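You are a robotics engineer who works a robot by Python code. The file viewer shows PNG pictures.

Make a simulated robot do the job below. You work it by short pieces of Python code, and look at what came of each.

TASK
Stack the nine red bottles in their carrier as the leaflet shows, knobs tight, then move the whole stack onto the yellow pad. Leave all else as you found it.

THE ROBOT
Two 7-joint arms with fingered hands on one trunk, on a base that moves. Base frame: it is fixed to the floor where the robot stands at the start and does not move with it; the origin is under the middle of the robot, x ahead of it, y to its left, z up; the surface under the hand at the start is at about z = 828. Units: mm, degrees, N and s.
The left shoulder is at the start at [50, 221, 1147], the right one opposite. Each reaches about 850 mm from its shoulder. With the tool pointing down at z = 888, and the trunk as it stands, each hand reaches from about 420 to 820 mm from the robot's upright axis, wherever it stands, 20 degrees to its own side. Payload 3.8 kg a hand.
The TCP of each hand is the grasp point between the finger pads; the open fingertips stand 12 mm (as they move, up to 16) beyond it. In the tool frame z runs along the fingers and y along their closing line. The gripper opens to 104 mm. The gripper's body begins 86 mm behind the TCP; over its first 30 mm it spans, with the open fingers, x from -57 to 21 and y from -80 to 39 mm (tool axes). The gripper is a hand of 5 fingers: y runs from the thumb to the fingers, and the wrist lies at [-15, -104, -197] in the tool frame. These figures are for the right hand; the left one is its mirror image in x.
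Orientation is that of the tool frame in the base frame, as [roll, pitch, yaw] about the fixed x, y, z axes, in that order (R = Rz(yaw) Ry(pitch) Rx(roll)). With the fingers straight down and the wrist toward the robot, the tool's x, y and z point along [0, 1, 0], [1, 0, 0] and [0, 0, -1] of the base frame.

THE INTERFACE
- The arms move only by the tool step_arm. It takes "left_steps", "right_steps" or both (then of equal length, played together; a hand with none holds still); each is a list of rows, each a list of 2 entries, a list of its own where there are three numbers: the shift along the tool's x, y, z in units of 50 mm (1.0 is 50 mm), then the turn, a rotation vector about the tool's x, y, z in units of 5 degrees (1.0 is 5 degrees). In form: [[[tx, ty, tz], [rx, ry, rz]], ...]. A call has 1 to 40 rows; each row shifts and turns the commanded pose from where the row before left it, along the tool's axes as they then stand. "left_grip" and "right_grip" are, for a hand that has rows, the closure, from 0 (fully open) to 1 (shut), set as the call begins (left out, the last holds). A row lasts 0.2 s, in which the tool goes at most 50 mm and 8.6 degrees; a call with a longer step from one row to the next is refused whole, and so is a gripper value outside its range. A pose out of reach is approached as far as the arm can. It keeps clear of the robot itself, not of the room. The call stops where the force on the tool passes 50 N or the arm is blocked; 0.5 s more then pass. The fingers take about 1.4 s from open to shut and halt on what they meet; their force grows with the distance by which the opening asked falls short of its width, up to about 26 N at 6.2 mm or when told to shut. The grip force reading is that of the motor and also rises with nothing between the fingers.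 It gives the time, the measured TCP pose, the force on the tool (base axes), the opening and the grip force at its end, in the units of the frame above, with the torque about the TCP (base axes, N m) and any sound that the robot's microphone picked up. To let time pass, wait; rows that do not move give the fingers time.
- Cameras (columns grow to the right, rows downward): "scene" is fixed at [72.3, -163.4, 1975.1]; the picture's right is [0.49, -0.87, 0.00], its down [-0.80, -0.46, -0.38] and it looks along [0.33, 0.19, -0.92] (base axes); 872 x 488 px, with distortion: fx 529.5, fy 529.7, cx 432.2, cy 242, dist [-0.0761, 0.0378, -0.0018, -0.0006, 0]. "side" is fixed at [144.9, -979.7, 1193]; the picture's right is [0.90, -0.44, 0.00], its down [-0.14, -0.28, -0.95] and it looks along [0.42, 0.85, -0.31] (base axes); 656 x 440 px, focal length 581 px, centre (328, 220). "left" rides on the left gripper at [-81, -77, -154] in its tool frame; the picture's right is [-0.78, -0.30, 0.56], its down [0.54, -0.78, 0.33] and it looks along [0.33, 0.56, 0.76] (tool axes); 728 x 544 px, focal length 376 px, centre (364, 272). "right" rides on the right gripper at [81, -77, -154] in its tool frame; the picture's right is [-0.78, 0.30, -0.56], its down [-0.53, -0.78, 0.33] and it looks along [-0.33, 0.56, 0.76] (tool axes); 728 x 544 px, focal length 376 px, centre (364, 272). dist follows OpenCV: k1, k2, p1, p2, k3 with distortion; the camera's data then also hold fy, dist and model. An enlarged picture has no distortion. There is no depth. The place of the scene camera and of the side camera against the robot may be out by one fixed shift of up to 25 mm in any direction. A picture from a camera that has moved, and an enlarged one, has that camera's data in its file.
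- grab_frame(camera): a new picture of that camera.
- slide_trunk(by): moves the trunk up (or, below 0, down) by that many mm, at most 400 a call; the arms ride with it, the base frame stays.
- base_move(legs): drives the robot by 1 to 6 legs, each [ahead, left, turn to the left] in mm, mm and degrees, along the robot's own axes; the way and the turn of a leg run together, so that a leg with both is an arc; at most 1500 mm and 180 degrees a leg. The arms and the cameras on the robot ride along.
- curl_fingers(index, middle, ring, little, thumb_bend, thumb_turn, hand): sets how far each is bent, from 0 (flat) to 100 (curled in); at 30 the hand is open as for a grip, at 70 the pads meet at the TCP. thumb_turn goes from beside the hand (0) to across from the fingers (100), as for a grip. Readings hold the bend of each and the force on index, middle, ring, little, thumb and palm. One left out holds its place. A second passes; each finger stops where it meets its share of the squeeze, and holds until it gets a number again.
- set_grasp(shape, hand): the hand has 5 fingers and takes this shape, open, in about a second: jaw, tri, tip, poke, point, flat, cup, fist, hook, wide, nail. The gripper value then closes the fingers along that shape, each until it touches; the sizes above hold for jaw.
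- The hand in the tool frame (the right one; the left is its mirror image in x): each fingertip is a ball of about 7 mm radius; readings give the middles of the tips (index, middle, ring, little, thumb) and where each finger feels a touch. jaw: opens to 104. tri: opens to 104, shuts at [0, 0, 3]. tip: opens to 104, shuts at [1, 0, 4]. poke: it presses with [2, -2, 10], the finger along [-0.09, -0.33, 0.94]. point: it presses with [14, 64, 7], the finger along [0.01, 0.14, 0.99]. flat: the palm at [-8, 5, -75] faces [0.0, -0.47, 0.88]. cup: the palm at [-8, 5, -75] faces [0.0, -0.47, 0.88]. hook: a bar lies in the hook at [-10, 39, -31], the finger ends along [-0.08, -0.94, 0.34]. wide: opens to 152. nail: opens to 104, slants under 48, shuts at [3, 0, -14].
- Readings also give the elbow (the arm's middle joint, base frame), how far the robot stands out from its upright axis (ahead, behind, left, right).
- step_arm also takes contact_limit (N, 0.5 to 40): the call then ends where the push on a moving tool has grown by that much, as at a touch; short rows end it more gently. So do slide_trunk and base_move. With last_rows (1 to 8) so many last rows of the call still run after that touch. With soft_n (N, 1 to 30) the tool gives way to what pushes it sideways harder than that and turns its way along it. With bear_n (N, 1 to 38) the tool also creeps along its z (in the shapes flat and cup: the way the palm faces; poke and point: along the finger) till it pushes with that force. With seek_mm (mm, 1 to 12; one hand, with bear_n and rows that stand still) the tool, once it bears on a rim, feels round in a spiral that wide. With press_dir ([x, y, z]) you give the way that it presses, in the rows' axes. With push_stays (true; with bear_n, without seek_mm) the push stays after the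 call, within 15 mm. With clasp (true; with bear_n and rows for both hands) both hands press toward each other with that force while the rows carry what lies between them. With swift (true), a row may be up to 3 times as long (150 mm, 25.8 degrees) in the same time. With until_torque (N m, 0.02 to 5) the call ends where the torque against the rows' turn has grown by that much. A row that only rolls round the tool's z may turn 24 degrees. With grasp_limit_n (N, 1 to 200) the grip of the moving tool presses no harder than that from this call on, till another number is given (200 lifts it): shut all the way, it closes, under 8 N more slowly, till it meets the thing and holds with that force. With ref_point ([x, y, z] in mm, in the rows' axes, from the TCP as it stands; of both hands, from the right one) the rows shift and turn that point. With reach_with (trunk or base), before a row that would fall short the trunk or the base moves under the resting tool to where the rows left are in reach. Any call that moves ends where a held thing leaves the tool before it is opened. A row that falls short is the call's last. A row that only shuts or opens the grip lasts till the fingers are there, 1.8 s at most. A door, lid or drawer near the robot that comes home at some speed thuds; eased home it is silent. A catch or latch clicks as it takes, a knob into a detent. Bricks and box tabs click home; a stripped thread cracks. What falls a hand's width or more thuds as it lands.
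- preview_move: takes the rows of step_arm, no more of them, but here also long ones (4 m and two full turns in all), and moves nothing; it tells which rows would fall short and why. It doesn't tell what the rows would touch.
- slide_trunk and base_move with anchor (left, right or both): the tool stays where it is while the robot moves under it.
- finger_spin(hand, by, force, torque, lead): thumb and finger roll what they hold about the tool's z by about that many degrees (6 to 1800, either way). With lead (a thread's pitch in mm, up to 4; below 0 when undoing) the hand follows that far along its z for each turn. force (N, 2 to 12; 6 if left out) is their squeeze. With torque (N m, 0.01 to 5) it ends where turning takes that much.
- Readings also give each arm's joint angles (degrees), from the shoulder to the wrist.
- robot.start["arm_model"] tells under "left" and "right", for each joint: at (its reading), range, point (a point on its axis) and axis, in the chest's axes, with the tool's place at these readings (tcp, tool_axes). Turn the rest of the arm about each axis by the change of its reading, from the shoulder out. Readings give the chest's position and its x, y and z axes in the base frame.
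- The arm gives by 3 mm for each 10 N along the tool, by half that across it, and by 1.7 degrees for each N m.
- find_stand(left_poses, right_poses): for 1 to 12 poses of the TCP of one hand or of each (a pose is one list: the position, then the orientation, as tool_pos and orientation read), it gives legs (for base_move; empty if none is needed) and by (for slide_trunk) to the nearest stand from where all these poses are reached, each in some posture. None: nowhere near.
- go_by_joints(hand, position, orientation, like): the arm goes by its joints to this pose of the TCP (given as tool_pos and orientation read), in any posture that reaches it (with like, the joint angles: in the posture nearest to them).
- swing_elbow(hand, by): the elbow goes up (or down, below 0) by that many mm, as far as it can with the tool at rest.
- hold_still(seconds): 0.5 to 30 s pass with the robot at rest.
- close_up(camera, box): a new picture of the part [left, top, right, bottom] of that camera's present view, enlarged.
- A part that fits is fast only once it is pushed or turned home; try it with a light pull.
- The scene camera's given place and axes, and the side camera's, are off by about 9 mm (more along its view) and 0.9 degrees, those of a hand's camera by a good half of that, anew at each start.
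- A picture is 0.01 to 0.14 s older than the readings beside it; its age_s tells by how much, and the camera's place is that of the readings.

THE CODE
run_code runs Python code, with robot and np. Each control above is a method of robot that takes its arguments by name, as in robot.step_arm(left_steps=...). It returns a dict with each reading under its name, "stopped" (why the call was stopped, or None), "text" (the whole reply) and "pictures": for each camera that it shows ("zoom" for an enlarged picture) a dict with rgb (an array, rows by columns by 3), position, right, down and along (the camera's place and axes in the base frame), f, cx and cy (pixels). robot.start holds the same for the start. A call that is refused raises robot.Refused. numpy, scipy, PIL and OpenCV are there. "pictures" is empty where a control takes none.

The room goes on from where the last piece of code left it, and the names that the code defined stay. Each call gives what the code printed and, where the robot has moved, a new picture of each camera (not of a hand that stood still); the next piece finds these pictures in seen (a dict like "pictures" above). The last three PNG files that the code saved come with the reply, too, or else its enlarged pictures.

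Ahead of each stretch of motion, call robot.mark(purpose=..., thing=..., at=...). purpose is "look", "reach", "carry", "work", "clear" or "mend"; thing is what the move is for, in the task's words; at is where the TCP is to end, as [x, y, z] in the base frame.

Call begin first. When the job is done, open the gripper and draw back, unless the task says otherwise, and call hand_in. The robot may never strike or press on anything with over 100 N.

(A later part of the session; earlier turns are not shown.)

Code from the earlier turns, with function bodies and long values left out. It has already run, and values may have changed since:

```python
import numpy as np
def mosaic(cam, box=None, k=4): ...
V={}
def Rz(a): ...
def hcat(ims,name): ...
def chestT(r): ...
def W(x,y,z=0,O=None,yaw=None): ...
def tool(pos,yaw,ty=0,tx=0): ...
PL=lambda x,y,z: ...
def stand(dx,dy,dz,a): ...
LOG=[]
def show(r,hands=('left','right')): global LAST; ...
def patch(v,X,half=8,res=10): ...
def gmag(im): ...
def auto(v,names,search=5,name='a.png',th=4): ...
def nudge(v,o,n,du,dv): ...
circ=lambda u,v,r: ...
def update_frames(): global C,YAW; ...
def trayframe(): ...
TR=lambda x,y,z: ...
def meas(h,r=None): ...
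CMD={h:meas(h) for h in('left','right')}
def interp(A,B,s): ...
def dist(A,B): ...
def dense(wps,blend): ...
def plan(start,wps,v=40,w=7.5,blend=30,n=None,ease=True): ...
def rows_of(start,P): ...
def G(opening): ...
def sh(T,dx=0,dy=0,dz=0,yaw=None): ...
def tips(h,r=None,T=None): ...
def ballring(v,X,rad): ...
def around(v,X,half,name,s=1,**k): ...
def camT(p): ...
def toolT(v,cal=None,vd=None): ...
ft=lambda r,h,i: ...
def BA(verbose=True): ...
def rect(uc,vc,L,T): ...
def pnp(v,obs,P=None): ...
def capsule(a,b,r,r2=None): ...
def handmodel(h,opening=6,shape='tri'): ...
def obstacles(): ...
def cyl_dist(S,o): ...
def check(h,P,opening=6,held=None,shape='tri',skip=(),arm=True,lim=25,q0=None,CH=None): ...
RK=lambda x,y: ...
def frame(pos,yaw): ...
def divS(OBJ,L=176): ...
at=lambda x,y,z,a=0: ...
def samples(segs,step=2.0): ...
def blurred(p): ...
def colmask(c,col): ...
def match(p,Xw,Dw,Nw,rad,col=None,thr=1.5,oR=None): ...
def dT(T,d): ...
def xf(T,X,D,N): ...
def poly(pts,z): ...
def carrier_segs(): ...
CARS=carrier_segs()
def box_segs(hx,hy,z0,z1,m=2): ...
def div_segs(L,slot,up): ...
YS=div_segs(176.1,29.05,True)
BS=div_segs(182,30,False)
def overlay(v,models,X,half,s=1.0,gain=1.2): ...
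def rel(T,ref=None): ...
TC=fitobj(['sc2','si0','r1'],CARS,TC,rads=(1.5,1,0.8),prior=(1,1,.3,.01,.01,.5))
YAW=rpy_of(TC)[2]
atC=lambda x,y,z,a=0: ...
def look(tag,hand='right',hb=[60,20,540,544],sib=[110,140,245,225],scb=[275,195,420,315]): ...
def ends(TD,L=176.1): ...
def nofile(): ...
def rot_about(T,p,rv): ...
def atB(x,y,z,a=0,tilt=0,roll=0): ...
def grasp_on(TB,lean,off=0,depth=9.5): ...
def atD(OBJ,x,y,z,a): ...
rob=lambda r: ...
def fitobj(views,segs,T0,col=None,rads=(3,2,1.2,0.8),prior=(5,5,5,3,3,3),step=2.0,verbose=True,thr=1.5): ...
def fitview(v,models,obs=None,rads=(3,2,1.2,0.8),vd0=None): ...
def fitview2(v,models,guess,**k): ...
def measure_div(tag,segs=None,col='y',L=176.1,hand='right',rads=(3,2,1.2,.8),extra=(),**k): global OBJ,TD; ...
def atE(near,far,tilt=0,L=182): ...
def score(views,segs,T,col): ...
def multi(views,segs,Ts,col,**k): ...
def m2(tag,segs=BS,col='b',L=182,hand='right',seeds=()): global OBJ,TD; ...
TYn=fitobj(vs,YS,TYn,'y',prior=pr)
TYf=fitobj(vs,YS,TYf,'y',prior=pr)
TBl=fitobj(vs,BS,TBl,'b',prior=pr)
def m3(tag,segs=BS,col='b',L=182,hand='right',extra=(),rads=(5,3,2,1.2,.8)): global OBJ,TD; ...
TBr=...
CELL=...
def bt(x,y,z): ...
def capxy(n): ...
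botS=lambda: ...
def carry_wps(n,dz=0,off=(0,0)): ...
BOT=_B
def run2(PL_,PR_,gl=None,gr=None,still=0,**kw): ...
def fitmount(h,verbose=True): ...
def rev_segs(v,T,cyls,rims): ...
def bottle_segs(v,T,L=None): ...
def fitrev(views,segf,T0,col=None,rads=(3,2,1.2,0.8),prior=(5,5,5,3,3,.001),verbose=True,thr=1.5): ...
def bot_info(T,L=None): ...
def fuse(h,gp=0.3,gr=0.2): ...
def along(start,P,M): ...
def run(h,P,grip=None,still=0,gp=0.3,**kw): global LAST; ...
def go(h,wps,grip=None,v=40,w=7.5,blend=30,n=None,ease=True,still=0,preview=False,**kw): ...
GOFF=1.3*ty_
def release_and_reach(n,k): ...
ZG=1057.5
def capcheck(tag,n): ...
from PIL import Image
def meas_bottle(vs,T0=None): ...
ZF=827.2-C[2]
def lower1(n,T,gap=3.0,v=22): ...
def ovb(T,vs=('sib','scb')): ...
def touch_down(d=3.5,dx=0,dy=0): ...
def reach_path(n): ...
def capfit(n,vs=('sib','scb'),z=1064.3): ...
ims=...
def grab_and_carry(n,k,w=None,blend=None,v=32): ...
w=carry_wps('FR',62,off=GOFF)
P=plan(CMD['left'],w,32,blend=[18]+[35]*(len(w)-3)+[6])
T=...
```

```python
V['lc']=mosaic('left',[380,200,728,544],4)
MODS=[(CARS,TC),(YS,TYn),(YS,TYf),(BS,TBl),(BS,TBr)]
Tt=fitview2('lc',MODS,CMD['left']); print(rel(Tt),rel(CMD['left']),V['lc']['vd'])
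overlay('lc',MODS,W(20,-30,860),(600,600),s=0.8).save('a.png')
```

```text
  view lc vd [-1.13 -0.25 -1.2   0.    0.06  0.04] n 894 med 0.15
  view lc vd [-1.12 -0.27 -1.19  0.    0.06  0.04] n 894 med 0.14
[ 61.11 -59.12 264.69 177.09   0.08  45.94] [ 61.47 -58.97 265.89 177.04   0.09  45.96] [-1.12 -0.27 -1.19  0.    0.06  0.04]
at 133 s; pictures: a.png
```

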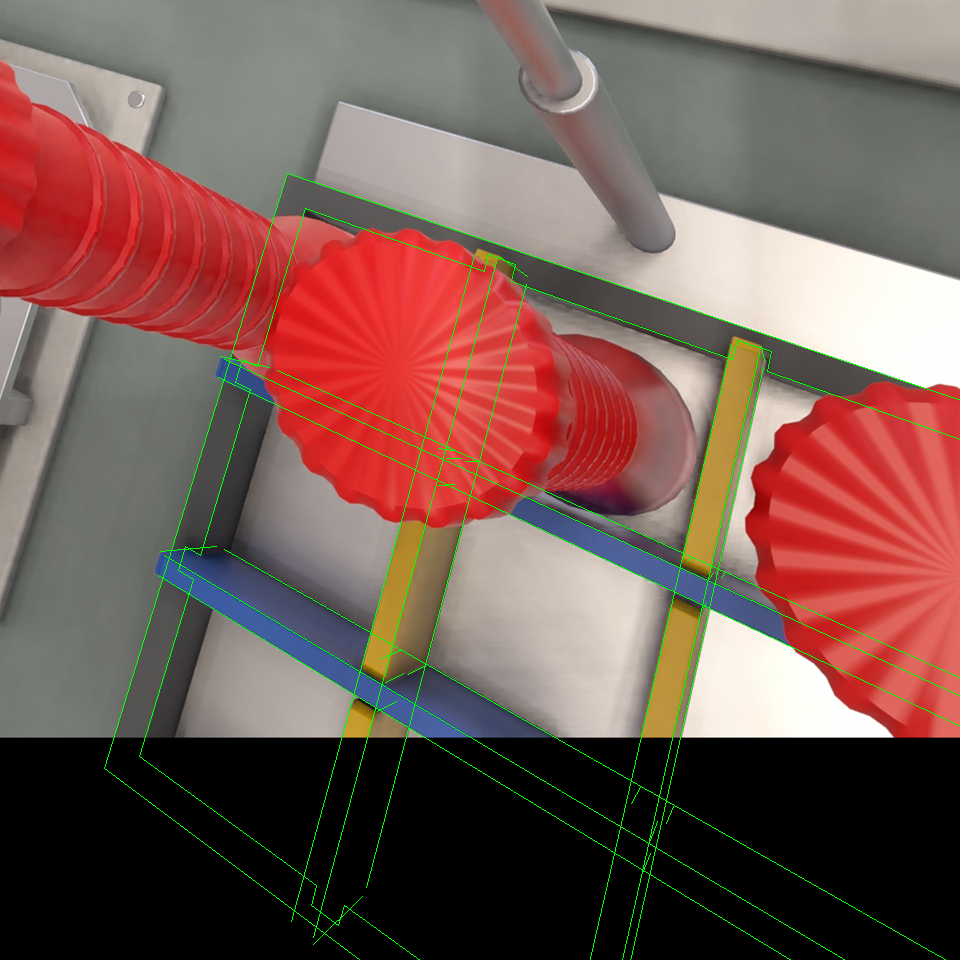

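```python
def lower(n,T,k=0.8,v=22,over=0.4):
    tp,ft=bot_info(T); e=(np.array(CELL[n])-ft[:2])*k; h=ft[2]-ZF
    d=Rz(YAW)@np.r_[e,0]; print('shift',e,'height',h)
    A=sh(CMD['left'],d[0],d[1],-min(8,max(1,ft[2]-28))); B=sh(CMD['left'],d[0],d[1],-(h-6))
    P=[A]+plan(A,[B],v,ease=False)+[sh(B,dz=-4),sh(B,dz=-6-over)]
    return run('left',P,still=2,gp=0.0)
r=lower('FR',T)
vs=look('b','left',None,[120,30,229,220],[270,150,415,315])
Tc,sf=capfit('FR'); hcat([overlay(v,[(sf(v,Tc),Tc)],Tc[:3,3],110,s=1.5) for v in('sib','scb')],'a.png')
print(LAST['left_mean force'])
```

```text
shift [-0.91 -1.77] height 61.30121465071028
 t 134.8 left [454.5, 171.5, 1058.2] meas-cmd [-0.14  0.92  0.64] F [0.1, 0.9, 0.9] M [0.0, 0.02, -0.02] gap 28.2 ff [8.0, 5.1, 0.0, 0.0, 12.5, 0.1] q [67, 22, -46, 92, 57, -80, 7] []
FR cap at [ 58.66 -60.5  211.34] err [-1.34 -2.4 ]
[0.1, -0.09, 0.81]
at 135 s; pictures: scene, left, side, a.png
```

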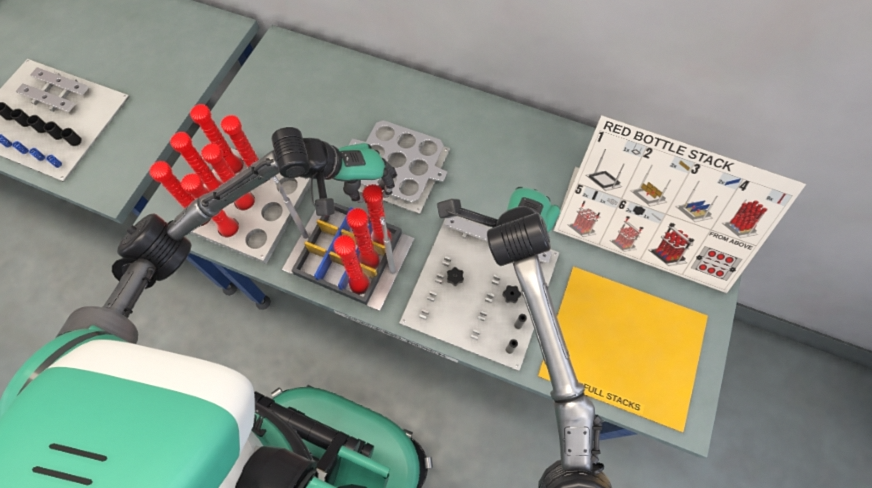

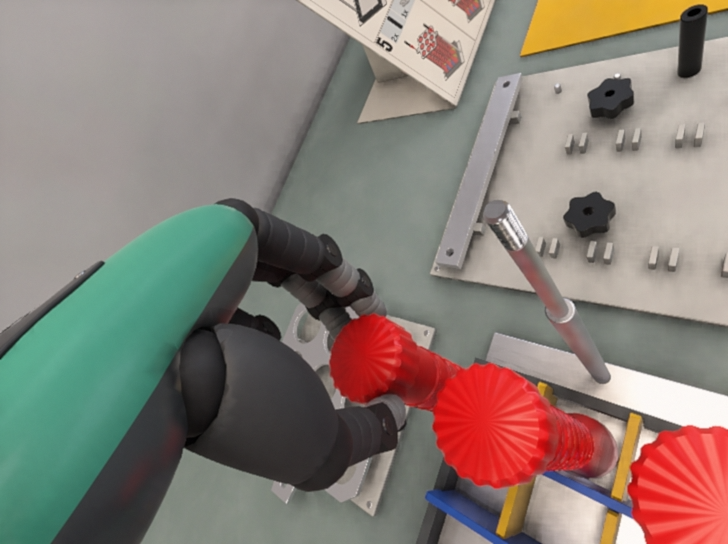

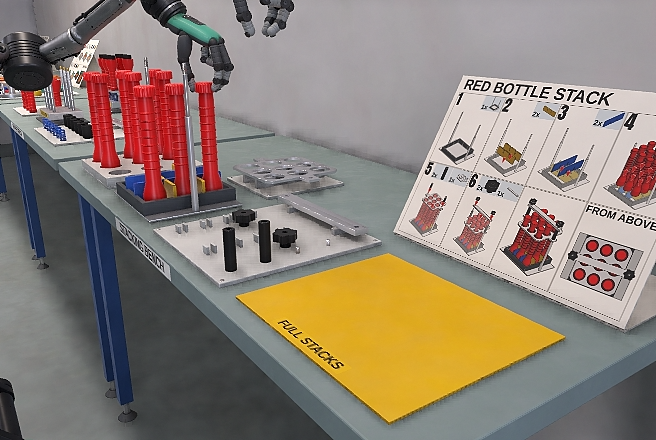

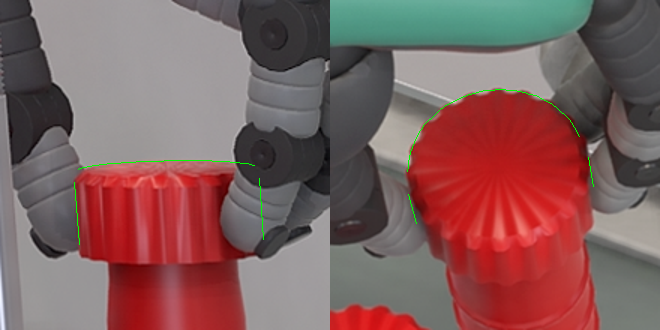

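```python
BOT['cFR']=(W(*CELL['FR'])[:2],827,1064,19.5)
P=reach_path('FM'); check('left',[CMD['left']]+P,51,arm=True,lim=15,skip=('botFM','cFR'))
r=release_and_reach('FM',4)
vs=look('b','left',[240,250,560,500],[110,30,229,220],[250,150,415,315])
Tc,sf=capfit('FR'); hcat([overlay(v,[(sf(v,Tc),Tc)],Tc[:3,3],110,s=1.5) for v in('sib','scb')],'a.png')
Image.fromarray(V['lb']['rgb']).resize((640,500)).save('b.png')
```

```text
check left rows 17 joint margin 31 q_end [ 72.  56. -47.  70.  93. -76. -37.] [((12.7, 0.0), ('thumb', 'cMR'))]
 t 136.4 left [454.6, 171.5, 1057.8] meas-cmd [-0.04  0.92  0.24] F [0.2, 0.2, -0.2] M [0.03, -0.02, 0.01] gap 51.2 ff [0.1, 0.1, 0.1, 0.0, 0.0, 0.0] q [67, 22, -46, 92, 57, -80, 7] []
  check left rows 15 joint margin 99 q_end [ 67.  22. -46.  92.  57. -80.   7.] [((2.8, 0.0), ('thumb', 'cFR')), ((9.0, 0.0), ('fingers', 'cFR'))]
 t 140.1 left [444.1, 519.3, 1058.8] meas-cmd [-1.22  0.22  1.3 ] F [0.2, -0.6, -0.9] M [-0.01, -0.02, -0.01] gap 51.2 ff [0.1, 0.0, 0.0, 0.1, 0.0, 0.0] q [63, 48, -26, 70, 80, -85, -38] []
FR cap at [ 58.73 -58.39 211.11] err [-1.27 -0.29]
at 140 s; pictures: scene, left, side, a.png, b.png
```

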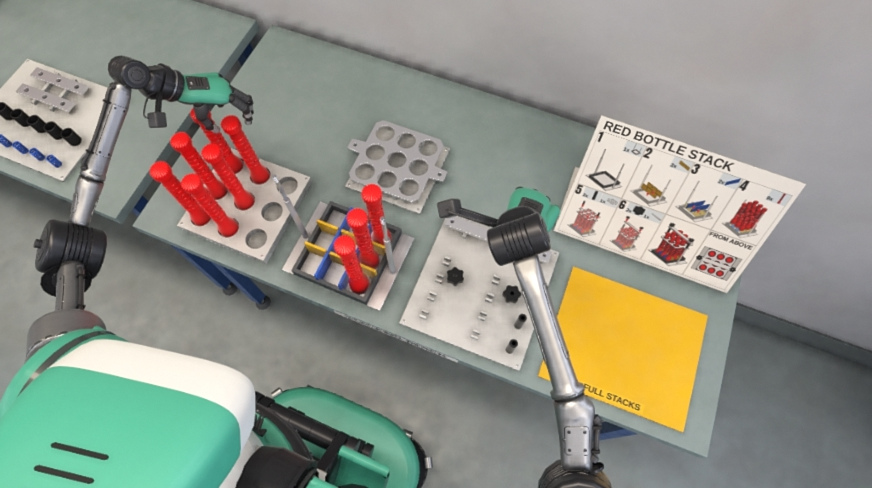

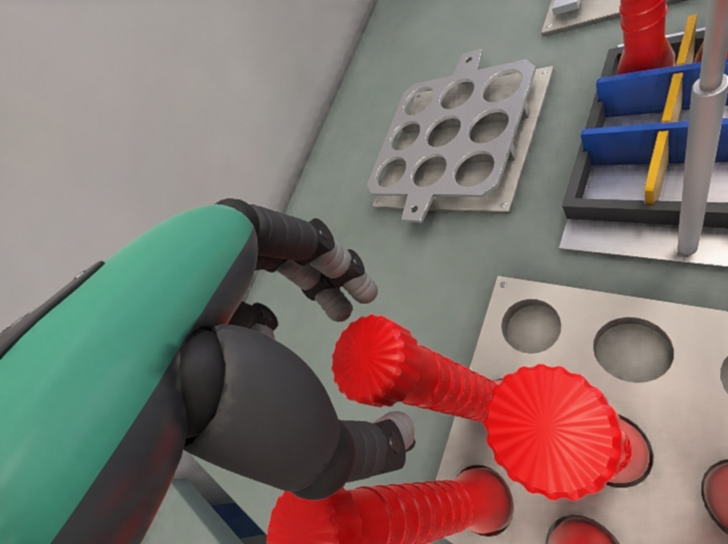

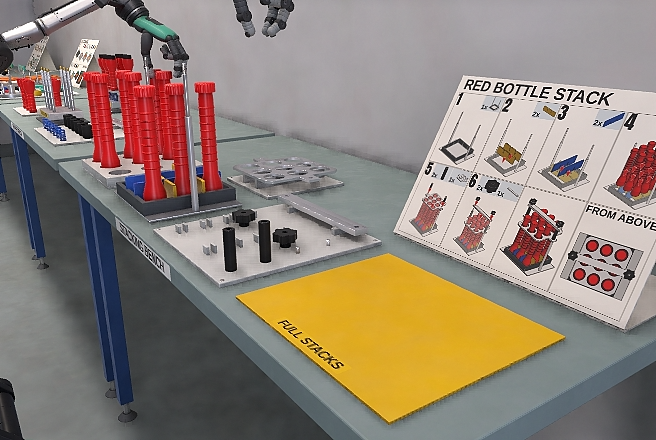

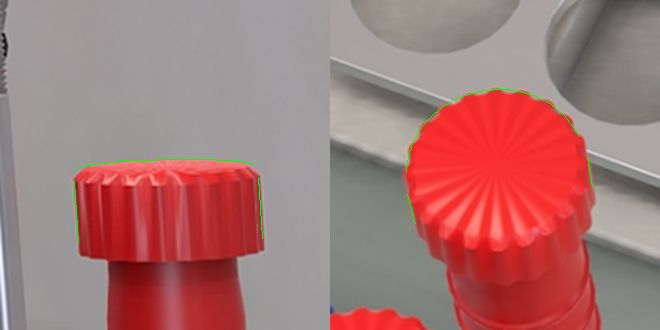

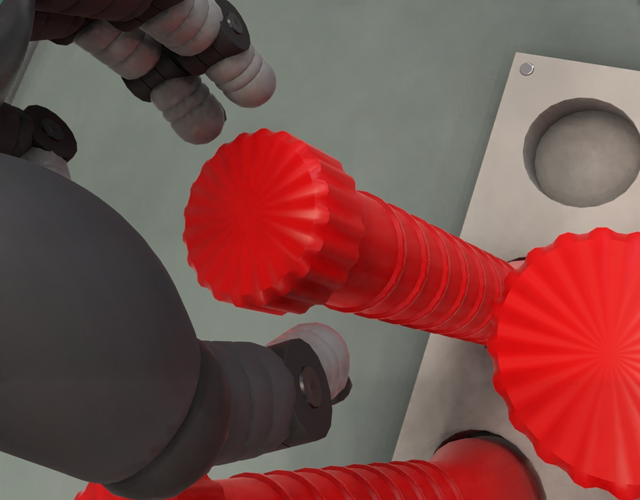

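```python
B0=dict(BOT)
def near_wps(n,dz=62,off=GOFF):
    x0,y0=capxy(n)+off; x1,y1=np.array(CELL[n])+off; H=ZG+72
    return [bt(x0,y0,H),bt(x0-6,y0-75,H),bt(-46,140,H),bt(-46,max(y1+28,60),H),bt(x1,y1,H),bt(x1,y1,ZG+dz)]
def wps_for(n): return near_wps(n) if n[0]=='M' else carry_wps(n,62,GOFF)
for n in['FM','MM','NM','FL','ML','NL']:
    BOT.pop('bot'+n,None); x0,y0=capxy(n)+GOFF; S0=bt(x0,y0,ZG); w=wps_for(n)
    P=plan(S0,w,32,blend=[18]+[35]*(len(w)-3)+[6]); print(n,np.round(capxy(n)))
    check('left',[S0]+P,39,held=botS(),lim=20)
    x1,y1=np.array(CELL[n])+GOFF
    check('left',[bt(x1,y1,z) for z in(1130,1110,1090,1070,1057)],51,lim=15,arm=False)
    BOT['c'+n]=(W(*CELL[n])[:2],827,1064,19.5)
BOT.clear(); BOT.update(B0)
```

```text
FM [ 94. 287.]
  check left rows 14 joint margin 26 q_end [ 82.  36. -56.  92.  75. -77.   7.] [((8.8, 13.0), ('held', 'cFR'))]
  check left rows 5 joint margin 99 q_end [ 63.  48. -26.  70.  80. -85. -38.] [((5.9, 4.0), ('fingers', 'cFR'))]
MM [ 18. 286.]
  check left rows 15 joint margin 26 q_end [ 80.  42. -55. 108.  75. -79.  15.] [((6.7, 8.3), ('held', 'rodL')), ((8.8, 14.0), ('held', 'cMR')), ((10.3, 14.0), ('held', 'cFM')), ((16.5, 8.3), ('fingers', 'rodLup')), ((19.6, 8.3), ('held', 'rodLup'))]
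  check left rows 5 joint margin 99 q_end [ 63.  48. -26.  70.  80. -85. -38.] [((5.9, 4.0), ('fingers', 'cMR')), ((6.0, 4.0), ('fingers', 'cFM')), ((14.9, 4.0), ('curled', 'cFM'))]
NM [-57. 285.]
  check left rows 14 joint margin 13 q_end [-31. 134.  49. 121. 108. -38.  21.] [((8.8, 13.0), ('held', 'cNR')), ((9.6, 11.7), ('held', 'cMM'))]
  check left rows 5 joint margin 99 q_end [ 63.  48. -26.  70.  80. -85. -38.] [((5.9, 4.0), ('fingers', 'cNR')), ((6.0, 4.0), ('fingers', 'cMM')), ((14.9, 4.0), ('curled', 'cMM'))]
FL [ 93. 362.]
  check left rows 15 joint margin 23 q_end [ 81.  43. -54.  94.  80. -77.   1.] [((8.8, 14.0), ('held', 'cFM'))]
  check left rows 5 joint margin 99 q_end [ 63.  48. -26.  70.  80. -85. -38.] [((5.9, 4.0), ('fingers', 'cFM'))]
ML [ 17. 361.]
  check left rows 16 joint margin 24 q_end [ 76.  50. -49. 109.  80. -79.   8.] [((8.8, 11.3), ('held', 'rodL')), ((8.8, 15.0), ('held', 'cMM')), ((10.3, 15.0), ('held', 'cFL')), ((18.2, 10.7), ('fingers', 'rodLup'))]
  check left rows 5 joint margin 99 q_end [ 63.  48. -26.  70.  80. -85. -38.] [((5.9, 4.0), ('fingers', 'cMM')), ((6.0, 4.0), ('fingers', 'cFL')), ((14.9, 4.0), ('curled', 'cFL'))]
NL [-58. 361.]
  check left rows 15 joint margin 22 q_end [-25. 125.  41. 122. 113. -40.   9.] [((8.8, 14.0), ('held', 'cNM')), ((9.6, 12.7), ('held', 'cML'))]
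  check left rows 5 joint margin 99 q_end [ 63.  48. -26.  70.  80. -85. -38.] [((5.9, 4.0), ('fingers', 'cNM')), ((6.0, 4.0), ('fingers', 'cML')), ((14.9, 4.0), ('curled', 'cML'))]
at 140 s; pictures: none, as the robot has not moved
```

```python
def hover_measure(use=('lb','sib','scb')):
    look('b','left',[300,250,728,544],[110,30,229,220],[255,140,415,315])
    Tt=fitview2('lb',MODS,CMD['left']); print('tool',rel(Tt)[:3],'cmd',rel(CMD['left'])[:3])
    out={}
    for vs in (['sib','scb'],['lb','scb'],['lb','sib','scb']):
        print(vs); out[len(out)]=meas_bottle(vs)
    T=out[2]
    hcat([overlay(v,[(bottle_segs(v,T),T)],(T@[0,0,-(120 if v!='lb' else 80),1])[:3],{'sib':(200,420),'scb':(200,300),'lb':(420,300)}[v],s=1.0) for v in ('sib','scb','lb')],'a.png')
    return out
if grab_and_carry('FM',4):
    out=hover_measure()
```

```text
check left rows 14 joint margin 26 q_end [ 82.  36. -56.  92.  75. -77.   7.] [((8.8, 13.0), ('held', 'cFR'))]
 t 142.3 left [443.8, 519.0, 1058.7] meas-cmd [-1.16 -0.15  0.81] F [0.3, 0.0, -0.3] M [0.01, 0.01, 0.03] gap 32.4 ff [5.0, 5.8, 0.0, 0.0, 11.3, 0.0] q [63, 48, -26, 70, 80, -85, -38] []
 t 145.9 left [447.9, 229.9, 1119.2] meas-cmd [ 0.29 -0.31 -0.3 ] F [-0.7, -0.5, -1.1] M [0.03, 0.02, -0.01] gap 32.4 ff [5.2, 5.7, 0.1, 0.0, 11.0, 0.0] q [72, 28, -40, 92, 64, -87, 3] []
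  view lb vd [-1.49 -0.96 -0.4   0.01 -0.01 -0.02] n 1383 med 0.16
  view lb vd [-1.5  -0.94 -0.41  0.   -0.01 -0.02] n 1392 med 0.16
tool [ 60.79  -1.75 264.41] cmd [ 61.38  -0.9  266.01]
['sib', 'scb']
  fit ['sib n=223 med=0.16', 'scb n=270 med=0.38'] d [-0.38 -1.75 -0.09  1.77 -0.85 -0.  ]
top,foot (array([ 60.79,  -2.58, 271.93]), array([64.86,  4.13, 35.06]))
['lb', 'scb']
  fit ['lb n=292 med=0.32', 'scb n=265 med=0.25'] d [-0.75 -1.27 -0.82  0.61 -0.07  0.  ]
top,foot (array([ 60.48,  -2.06, 271.2 ]), array([60.75,  0.32, 34.21]))
['lb', 'sib', 'scb']
  fit ['lb n=283 med=0.35', 'sib n=190 med=0.32', 'scb n=261 med=0.53'] d [ 0.84 -1.47 -0.9   0.7   0.23 -0.  ]
top,foot (array([ 62.03,  -2.46, 271.12]), array([61.11,  0.42, 34.14]))
at 146 s; pictures: scene, left, side, a.png
```

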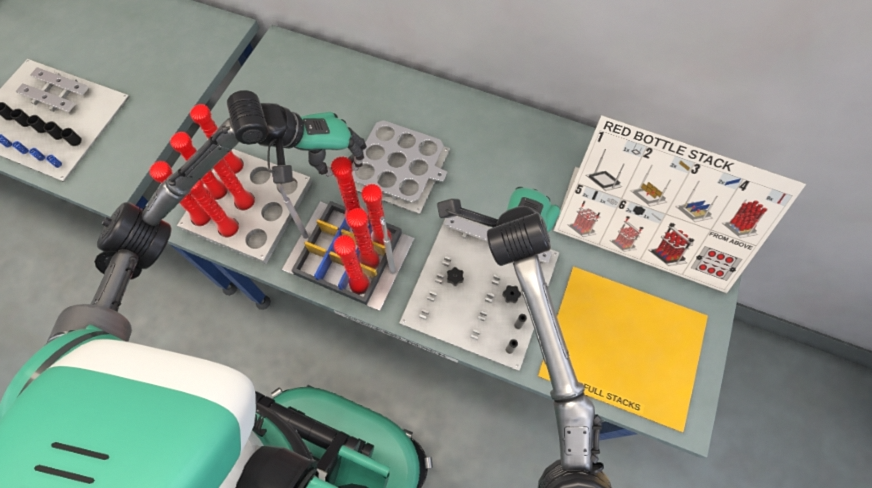

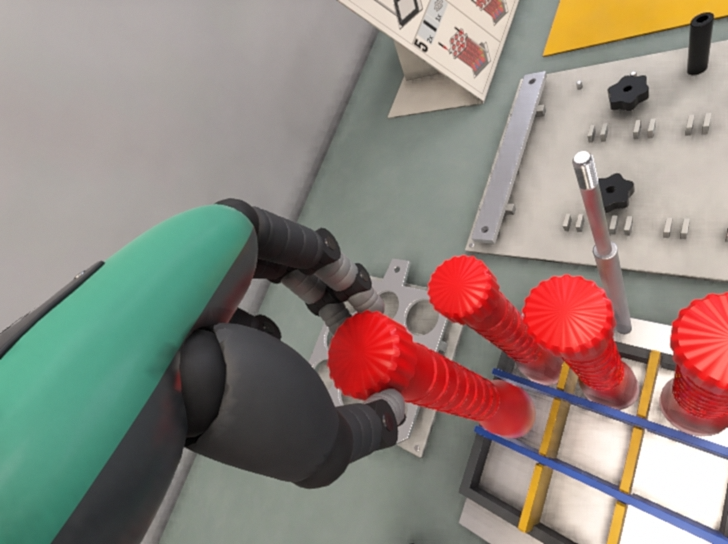

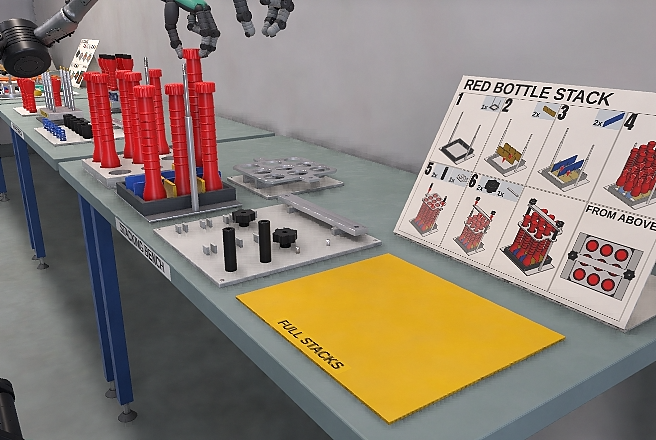

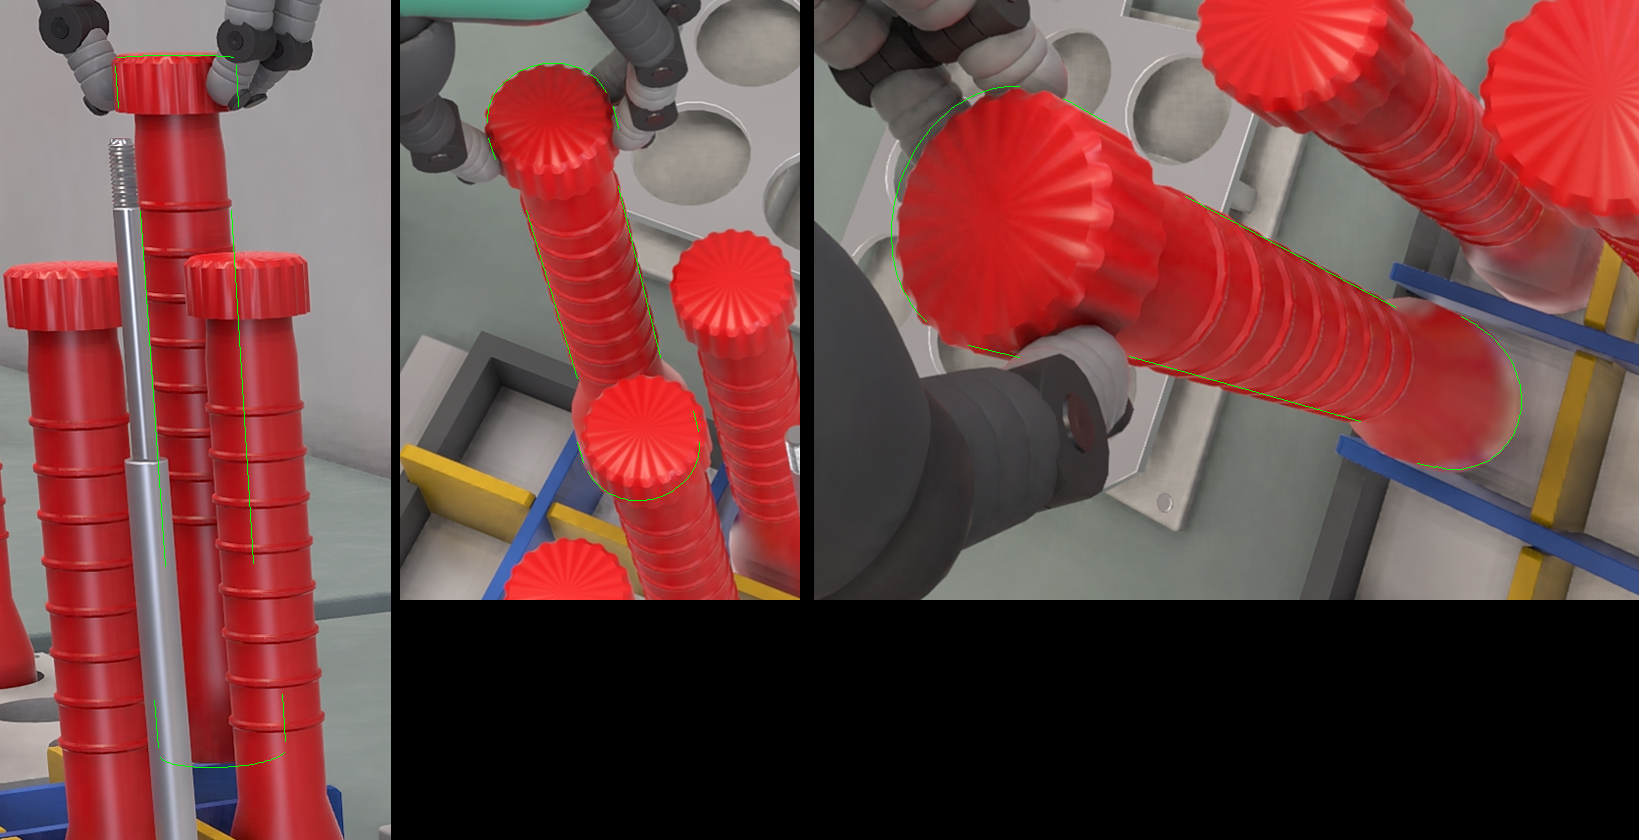

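```python
T=sh(out[1],dz=0.7)
r=lower('FM',T); print(LAST['left_mean force'])
```

```text
shift [-0.6  -0.26] height 61.020143345980046
 t 147.6 left [446.7, 229.1, 1057.9] meas-cmd [-0.48 -0.62 -0.09] F [0.0, -0.3, 0.3] M [0.0, 0.02, 0.0] gap 32.4 ff [5.3, 5.8, 0.1, 0.0, 11.2, 0.0] q [64, 30, -42, 95, 61, -81, 2] []
[-0.26, -0.06, 0.15]
at 148 s; pictures: scene, left, side
```

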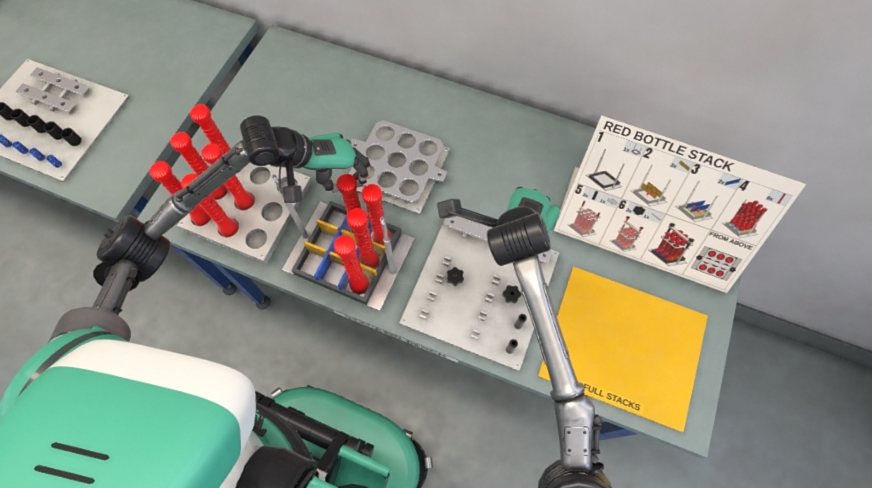

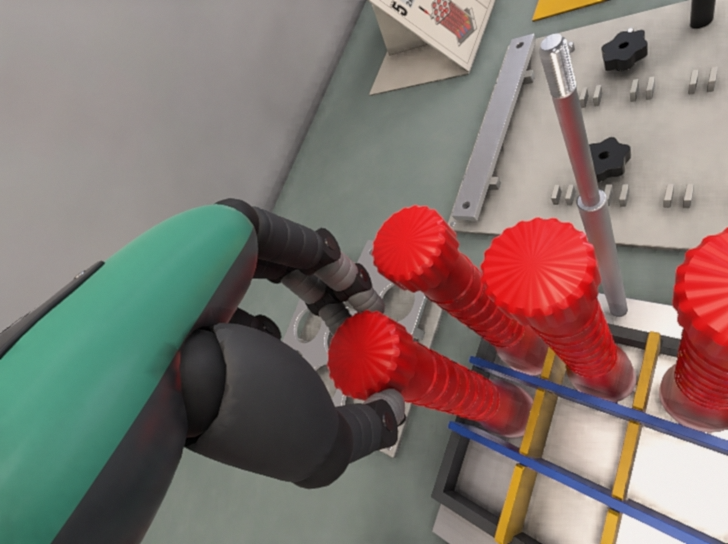

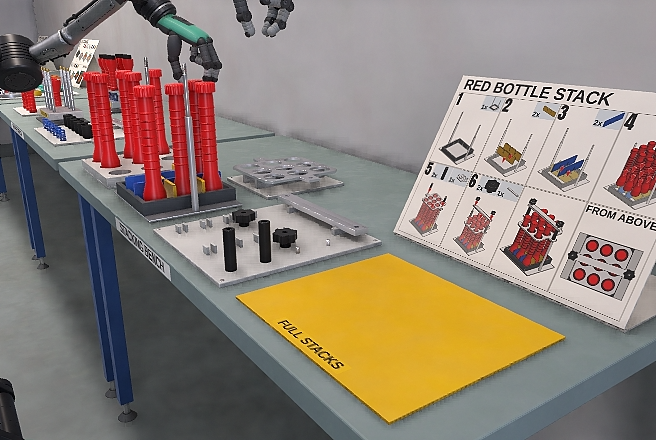

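```python
print([ (r['clock'],r.get('left_mean force')) for r in LOG[-8:]])
BOT['cFM']=(W(*CELL['FM'])[:2],827,1064,19.5)
P=reach_path('MM'); check('left',[CMD['left']]+P,51,arm=True,lim=15,skip=('botMM','cFM'))
for T_ in P: print(np.round(rel(T_)[:3]),end=' ')
```

```text
[(129.7, [-0.02, 0.09, 0.2]), (133.1, [0.03, 0.18, -0.11]), (134.8, [0.1, -0.09, 0.81]), (136.4, [0.18, 0.09, 0.59]), (140.1, None), (142.3, [-0.07, 0.08, 0.13]), (145.9, [-0.4, -0.2, -0.32]), (147.6, [-0.26, -0.06, 0.15])]
  check left rows 15 joint margin 30 q_end [ 59.  72. -39.  92.  99. -72. -30.] [((5.3, 0.0), ('fingers', 'cFR'))]
[ 61.  -1. 219.] [ 61.  -1. 250.] [ 58.  20. 277.] [ 53.  56. 280.] [ 47.  92. 280.] [ 42. 128. 280.] [ 37. 164. 280.] [ 32. 199. 280.] [ 27. 235. 280.] [ 22. 271. 276.] [ 19. 285. 246.] [ 19. 285. 219.] [ 19. 285. 209.] [ 19. 285. 204.]
at 148 s; pictures: none, as the robot has not moved
```

```python
def after(n):
    look('b','left',[240,250,560,500],[110,30,229,220],[250,140,415,315])
    Tc,sf=capfit(n,vs=('scb',)); 
    ims=[overlay(v,[(sf(v,Tc),Tc)],Tc[:3,3],110,s=1.5) for v in('sib','scb')]
    ims.append(Image.fromarray(V['lb']['rgb']).resize((512,400))); hcat(ims,'a.png')
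r=release_and_reach('MM',5); after('FM')
```

```text
t 149.3 left [446.8, 229.1, 1058.0] meas-cmd [-0.38 -0.62  0.01] F [-0.5, -0.1, -0.7] M [-0.01, -0.01, -0.01] gap 50.9 ff [0.0, 0.0, 0.0, 0.1, 0.0, 0.1] q [64, 30, -42, 95, 61, -81, 2] []
  check left rows 13 joint margin 99 q_end [ 64.  30. -42.  95.  61. -81.   2.] [((4.1, 0.0), ('thumb', 'cFM')), ((7.1, 0.0), ('fingers', 'cFR')), ((8.5, 0.0), ('fingers', 'cFM'))]
 t 152.5 left [370.1, 507.8, 1056.2] meas-cmd [-0.17 -0.79 -1.3 ] F [0.7, -0.9, -0.3] M [-0.01, -0.02, -0.01] gap 51.1 ff [0.0, 0.1, 0.0, 0.0, 0.0, 0.1] q [45, 62, -16, 92, 88, -82, -30] []
FM cap at [ 61.07  -1.6  210.9 ] err [ 1.07 -1.6 ]
at 153 s; pictures: scene, left, side, a.png
```

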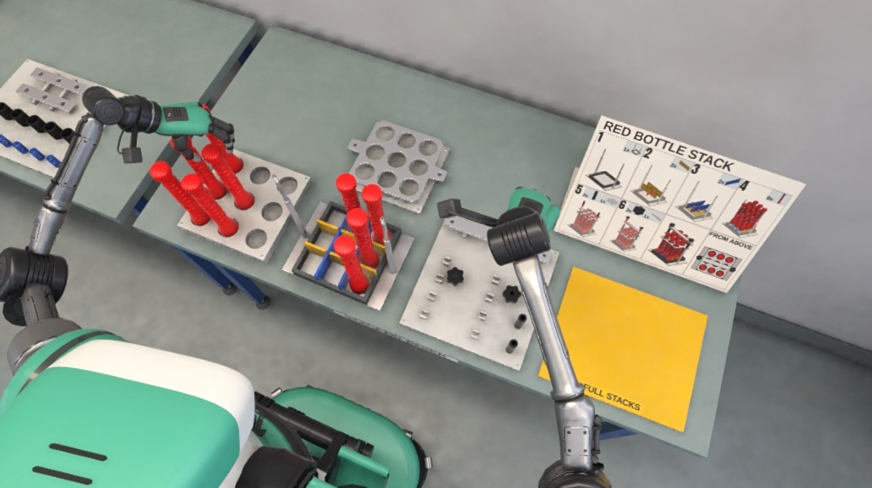

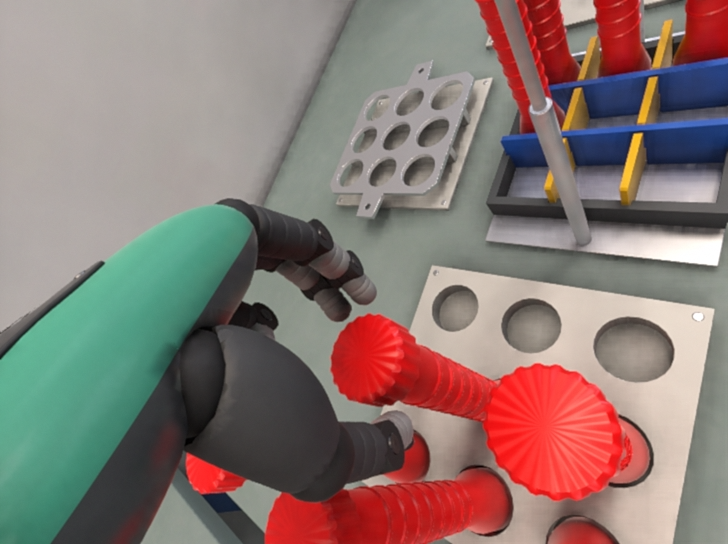

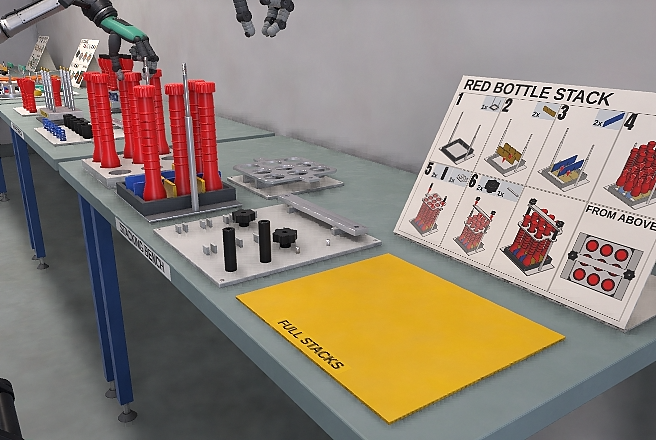

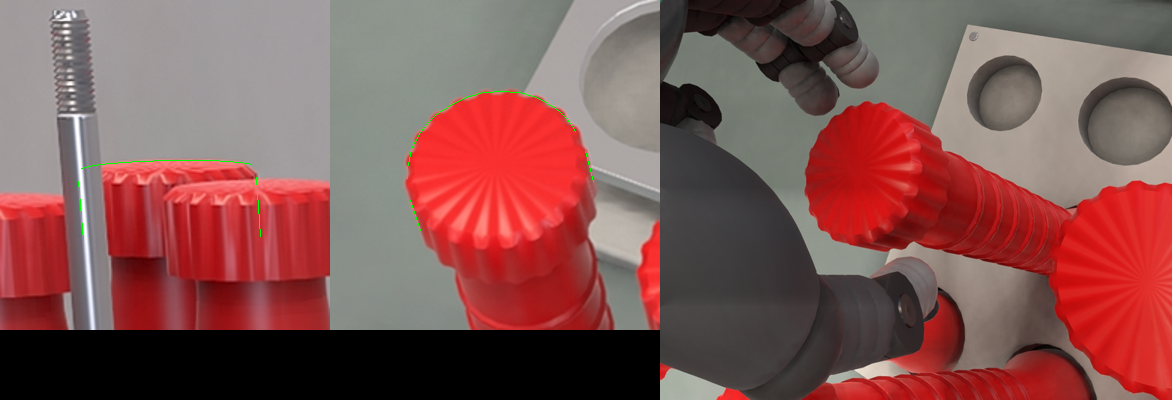

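```python
def near_wps(n,dz=62,off=GOFF):
    x0,y0=capxy(n)+off; x1,y1=np.array(CELL[n])+off; H=ZG+72
    return [bt(x0,y0,H),bt(x0-6,y0-70,H),bt(-49,145,H),bt(-49,max(y1+30,70),H),bt(x1,y1,H),bt(x1,y1,ZG+dz)]
def botS():
    L=[[0,0,z,r] for z,r in[(5,19.5),(25,16),(50,16),(75,16),(100,16),(125,16),(150,16),(175,18),(195,22),(212,22)]]
    R=bt(0,0,0)[:3,:3]
    return [list(R.T@np.array([0,0,-z]))+[r] for _,_,z,r in L]
w=near_wps('MM'); bl=[18,35,35,35,6]
P=go('left',w,v=32,blend=bl,preview=True)
for T_ in P: print(np.round(rel(T_)[:3]),end=' ')
check('left',[CMD['left']]+P,39,held=botS(),lim=25)
```

```text
14 every row is in reach
[ 19. 285. 216.] [ 19. 285. 243.] [ 19. 279. 273.] [ 16. 248. 276.] [  9. 218. 276.] [ -8. 191. 276.] [-29. 167. 276.] [-44. 140. 276.] [-49. 109. 276.] [-45.  77. 276.] [-33.  48. 276.] [-15.  22. 276.] [ -0.   2. 276.] [  1.  -1. 266.]   check left rows 15 joint margin 25 q_end [ 79.  42. -54. 108.  75. -79.  15.] [((15.7, 14.0), ('held', 'cMR')), ((17.6, 14.0), ('held', 'cFM')), ((18.8, 8.3), ('fingers', 'rodLup')), ((19.6, 8.7), ('held', 'rodL'))]
at 153 s; pictures: scene, side
```

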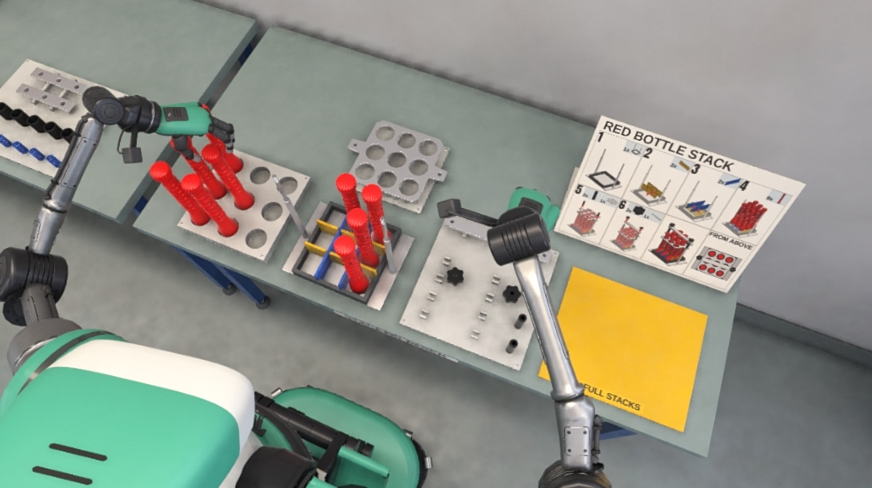

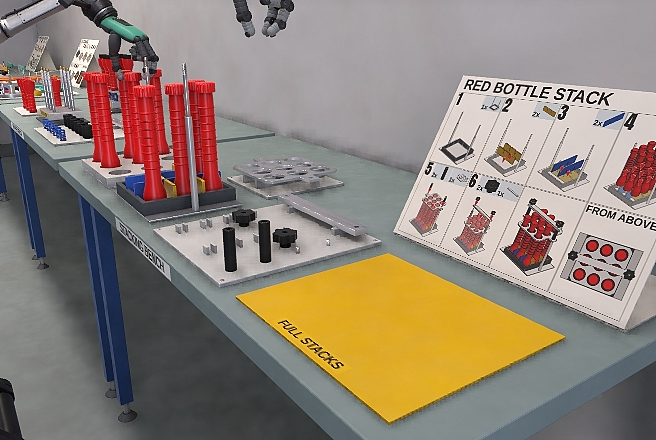

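```python
def grab_and_carry(n,k,w=None,blend=None,v=32):
    w=carry_wps(n,62,off=GOFF) if w is None else w
    bl=blend or [18]+[35]*(len(w)-3)+[6]
    go('left',[],grip=1,still=5,grasp_limit_n=12)
    robot.mark(purpose="carry",thing="red bottle %d"%k,at=list(bt(*(np.array(CELL[n])+GOFF),ZG)[:3,3]))
    ff=LAST['left_finger forces']
    if 26<LAST['left_finger_gap']<35 and ff[4]>8 and min(ff[:2])>2:
        go('left',w,v=v,blend=bl,still=3); return True
    print('grip looks odd'); return False
def hover_measure():
    look('b','left',[300,250,728,544],[110,30,229,220],[245,130,405,315])
    Tt=fitview2('lb',MODS,CMD['left']); print('tool',rel(Tt)[:3],'cmd',rel(CMD['left'])[:3])
    T=meas_bottle(['lb','scb'])
    hcat([overlay(v,[(bottle_segs(v,T),T)],(T@[0,0,-(120 if v!='lb' else 80),1])[:3],{'sib':(200,420),'scb':(200,300),'lb':(420,300)}[v],s=1.0) for v in ('sib','scb','lb')],'a.png')
    return T
if grab_and_carry('MM',5,w,bl): T=hover_measure()
```

```text
t 154.6 left [370.2, 507.6, 1056.3] meas-cmd [-0.02 -0.75 -0.81] F [-0.5, 0.0, -0.3] M [-0.01, -0.03, 0.02] gap 31.1 ff [5.4, 5.7, 0.0, 0.1, 11.2, 0.0] q [45, 62, -16, 92, 88, -82, -30] []
 t 158.2 left [388.8, 223.1, 1119.1] meas-cmd [ 0.72  0.42 -0.4 ] F [0.1, -0.2, -0.8] M [-0.01, 0.0, -0.02] gap 30.9 ff [5.4, 6.1, 0.0, 0.1, 11.3, 0.0] q [68, 34, -40, 108, 66, -89, 11] []
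  view lb vd [-1.21 -0.87  0.66 -0.    0.03  0.05] n 1645 med 0.16
  view lb vd [-1.21 -0.87  0.66 -0.    0.03  0.05] n 1646 med 0.16
tool [  1.75  -0.23 264.93] cmd [  1.53  -0.7  266.07]
  fit ['lb n=284 med=0.24', 'scb n=271 med=0.29'] d [-0.4  -0.6  -1.17  0.12  0.27 -0.  ]
top,foot (array([  1.06,  -1.25, 270.9 ]), array([-0.29, -0.73, 33.9 ]))
at 158 s; pictures: scene, left, side, a.png
```

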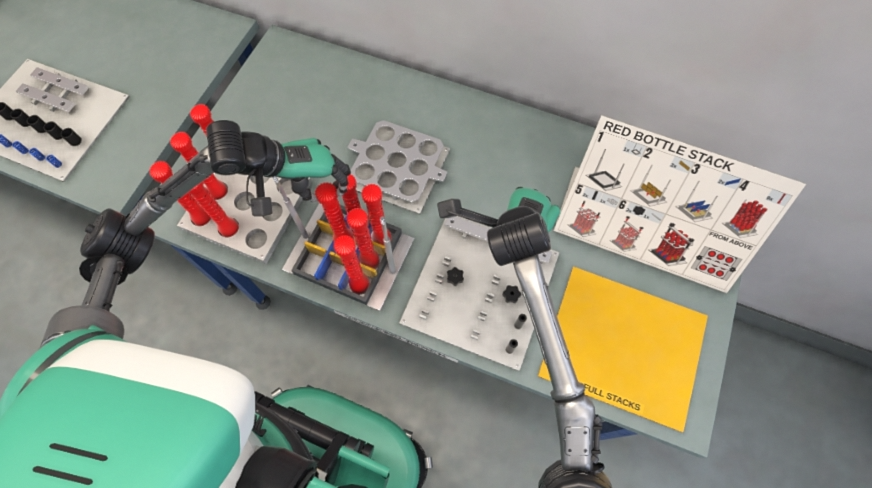

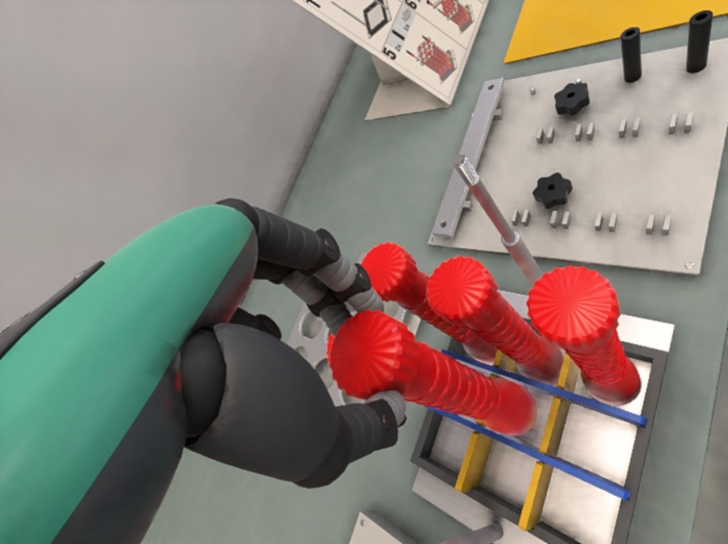

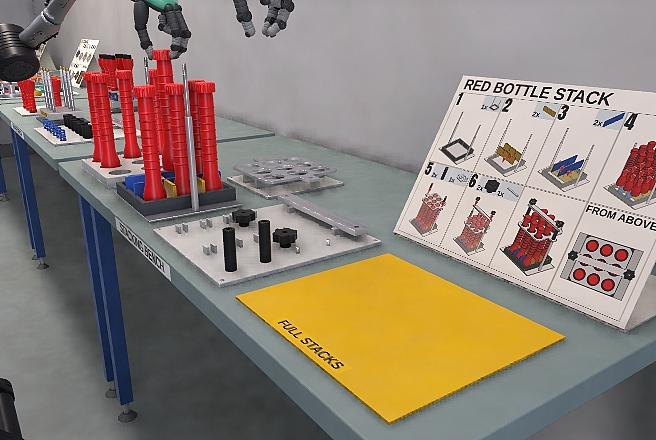

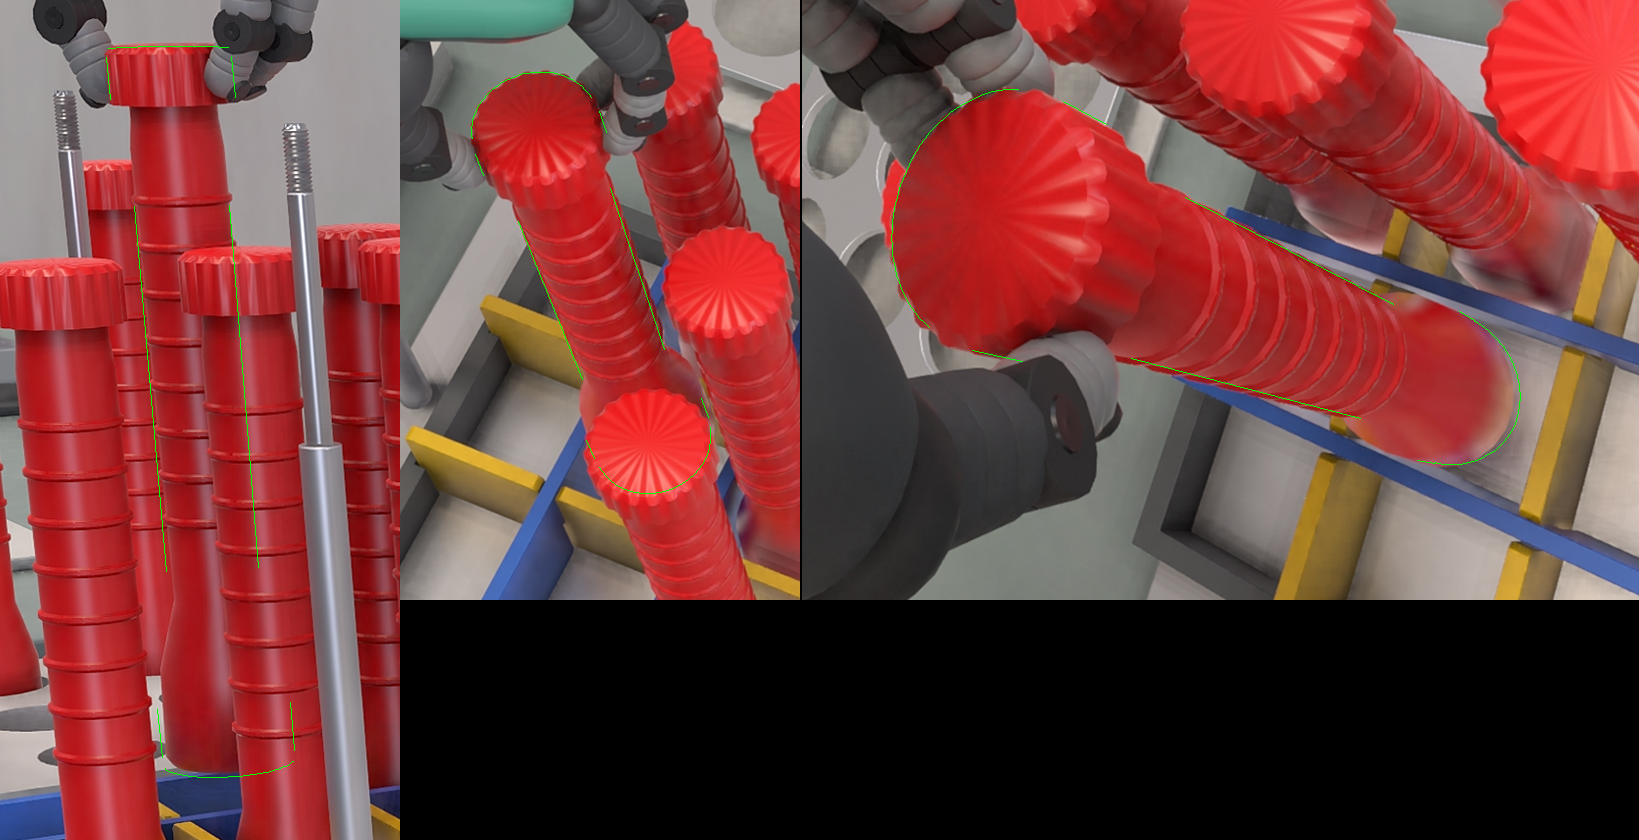

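```python
d=Rz(YAW)@np.array([0.8,0,1.0])
r=lower('MM',sh(T,*d)); print(LAST['left_mean force'])
BOT['cMM']=(W(*CELL['MM'])[:2],827,1064,19.5)
P=reach_path('NM'); check('left',[CMD['left']]+P,51,arm=True,lim=15,skip=('botNM','cMM'))
print(robot.preview_move(left_steps=rows_of(CMD['left'],P))['text'].split('\n')[0])
```

```text
shift [-0.4  0.5] height 61.01091154639991
 t 159.9 left [387.5, 223.1, 1057.0] meas-cmd [-0.29 -0.09 -0.97] F [0.8, 0.4, 0.1] M [0.01, 0.0, -0.02] gap 30.9 ff [5.6, 6.0, 0.0, 0.0, 11.4, 0.0] q [60, 37, -41, 110, 62, -82, 10] []
[-0.06, -0.08, 0.27]
  check left rows 15 joint margin 30 q_end [ 47.  93. -37. 109. 113. -59. -31.] [((6.0, 0.0), ('fingers', 'cFM')), ((6.2, 0.0), ('fingers', 'cMR'))]
every row is in reach
at 160 s; pictures: scene, left, side
```

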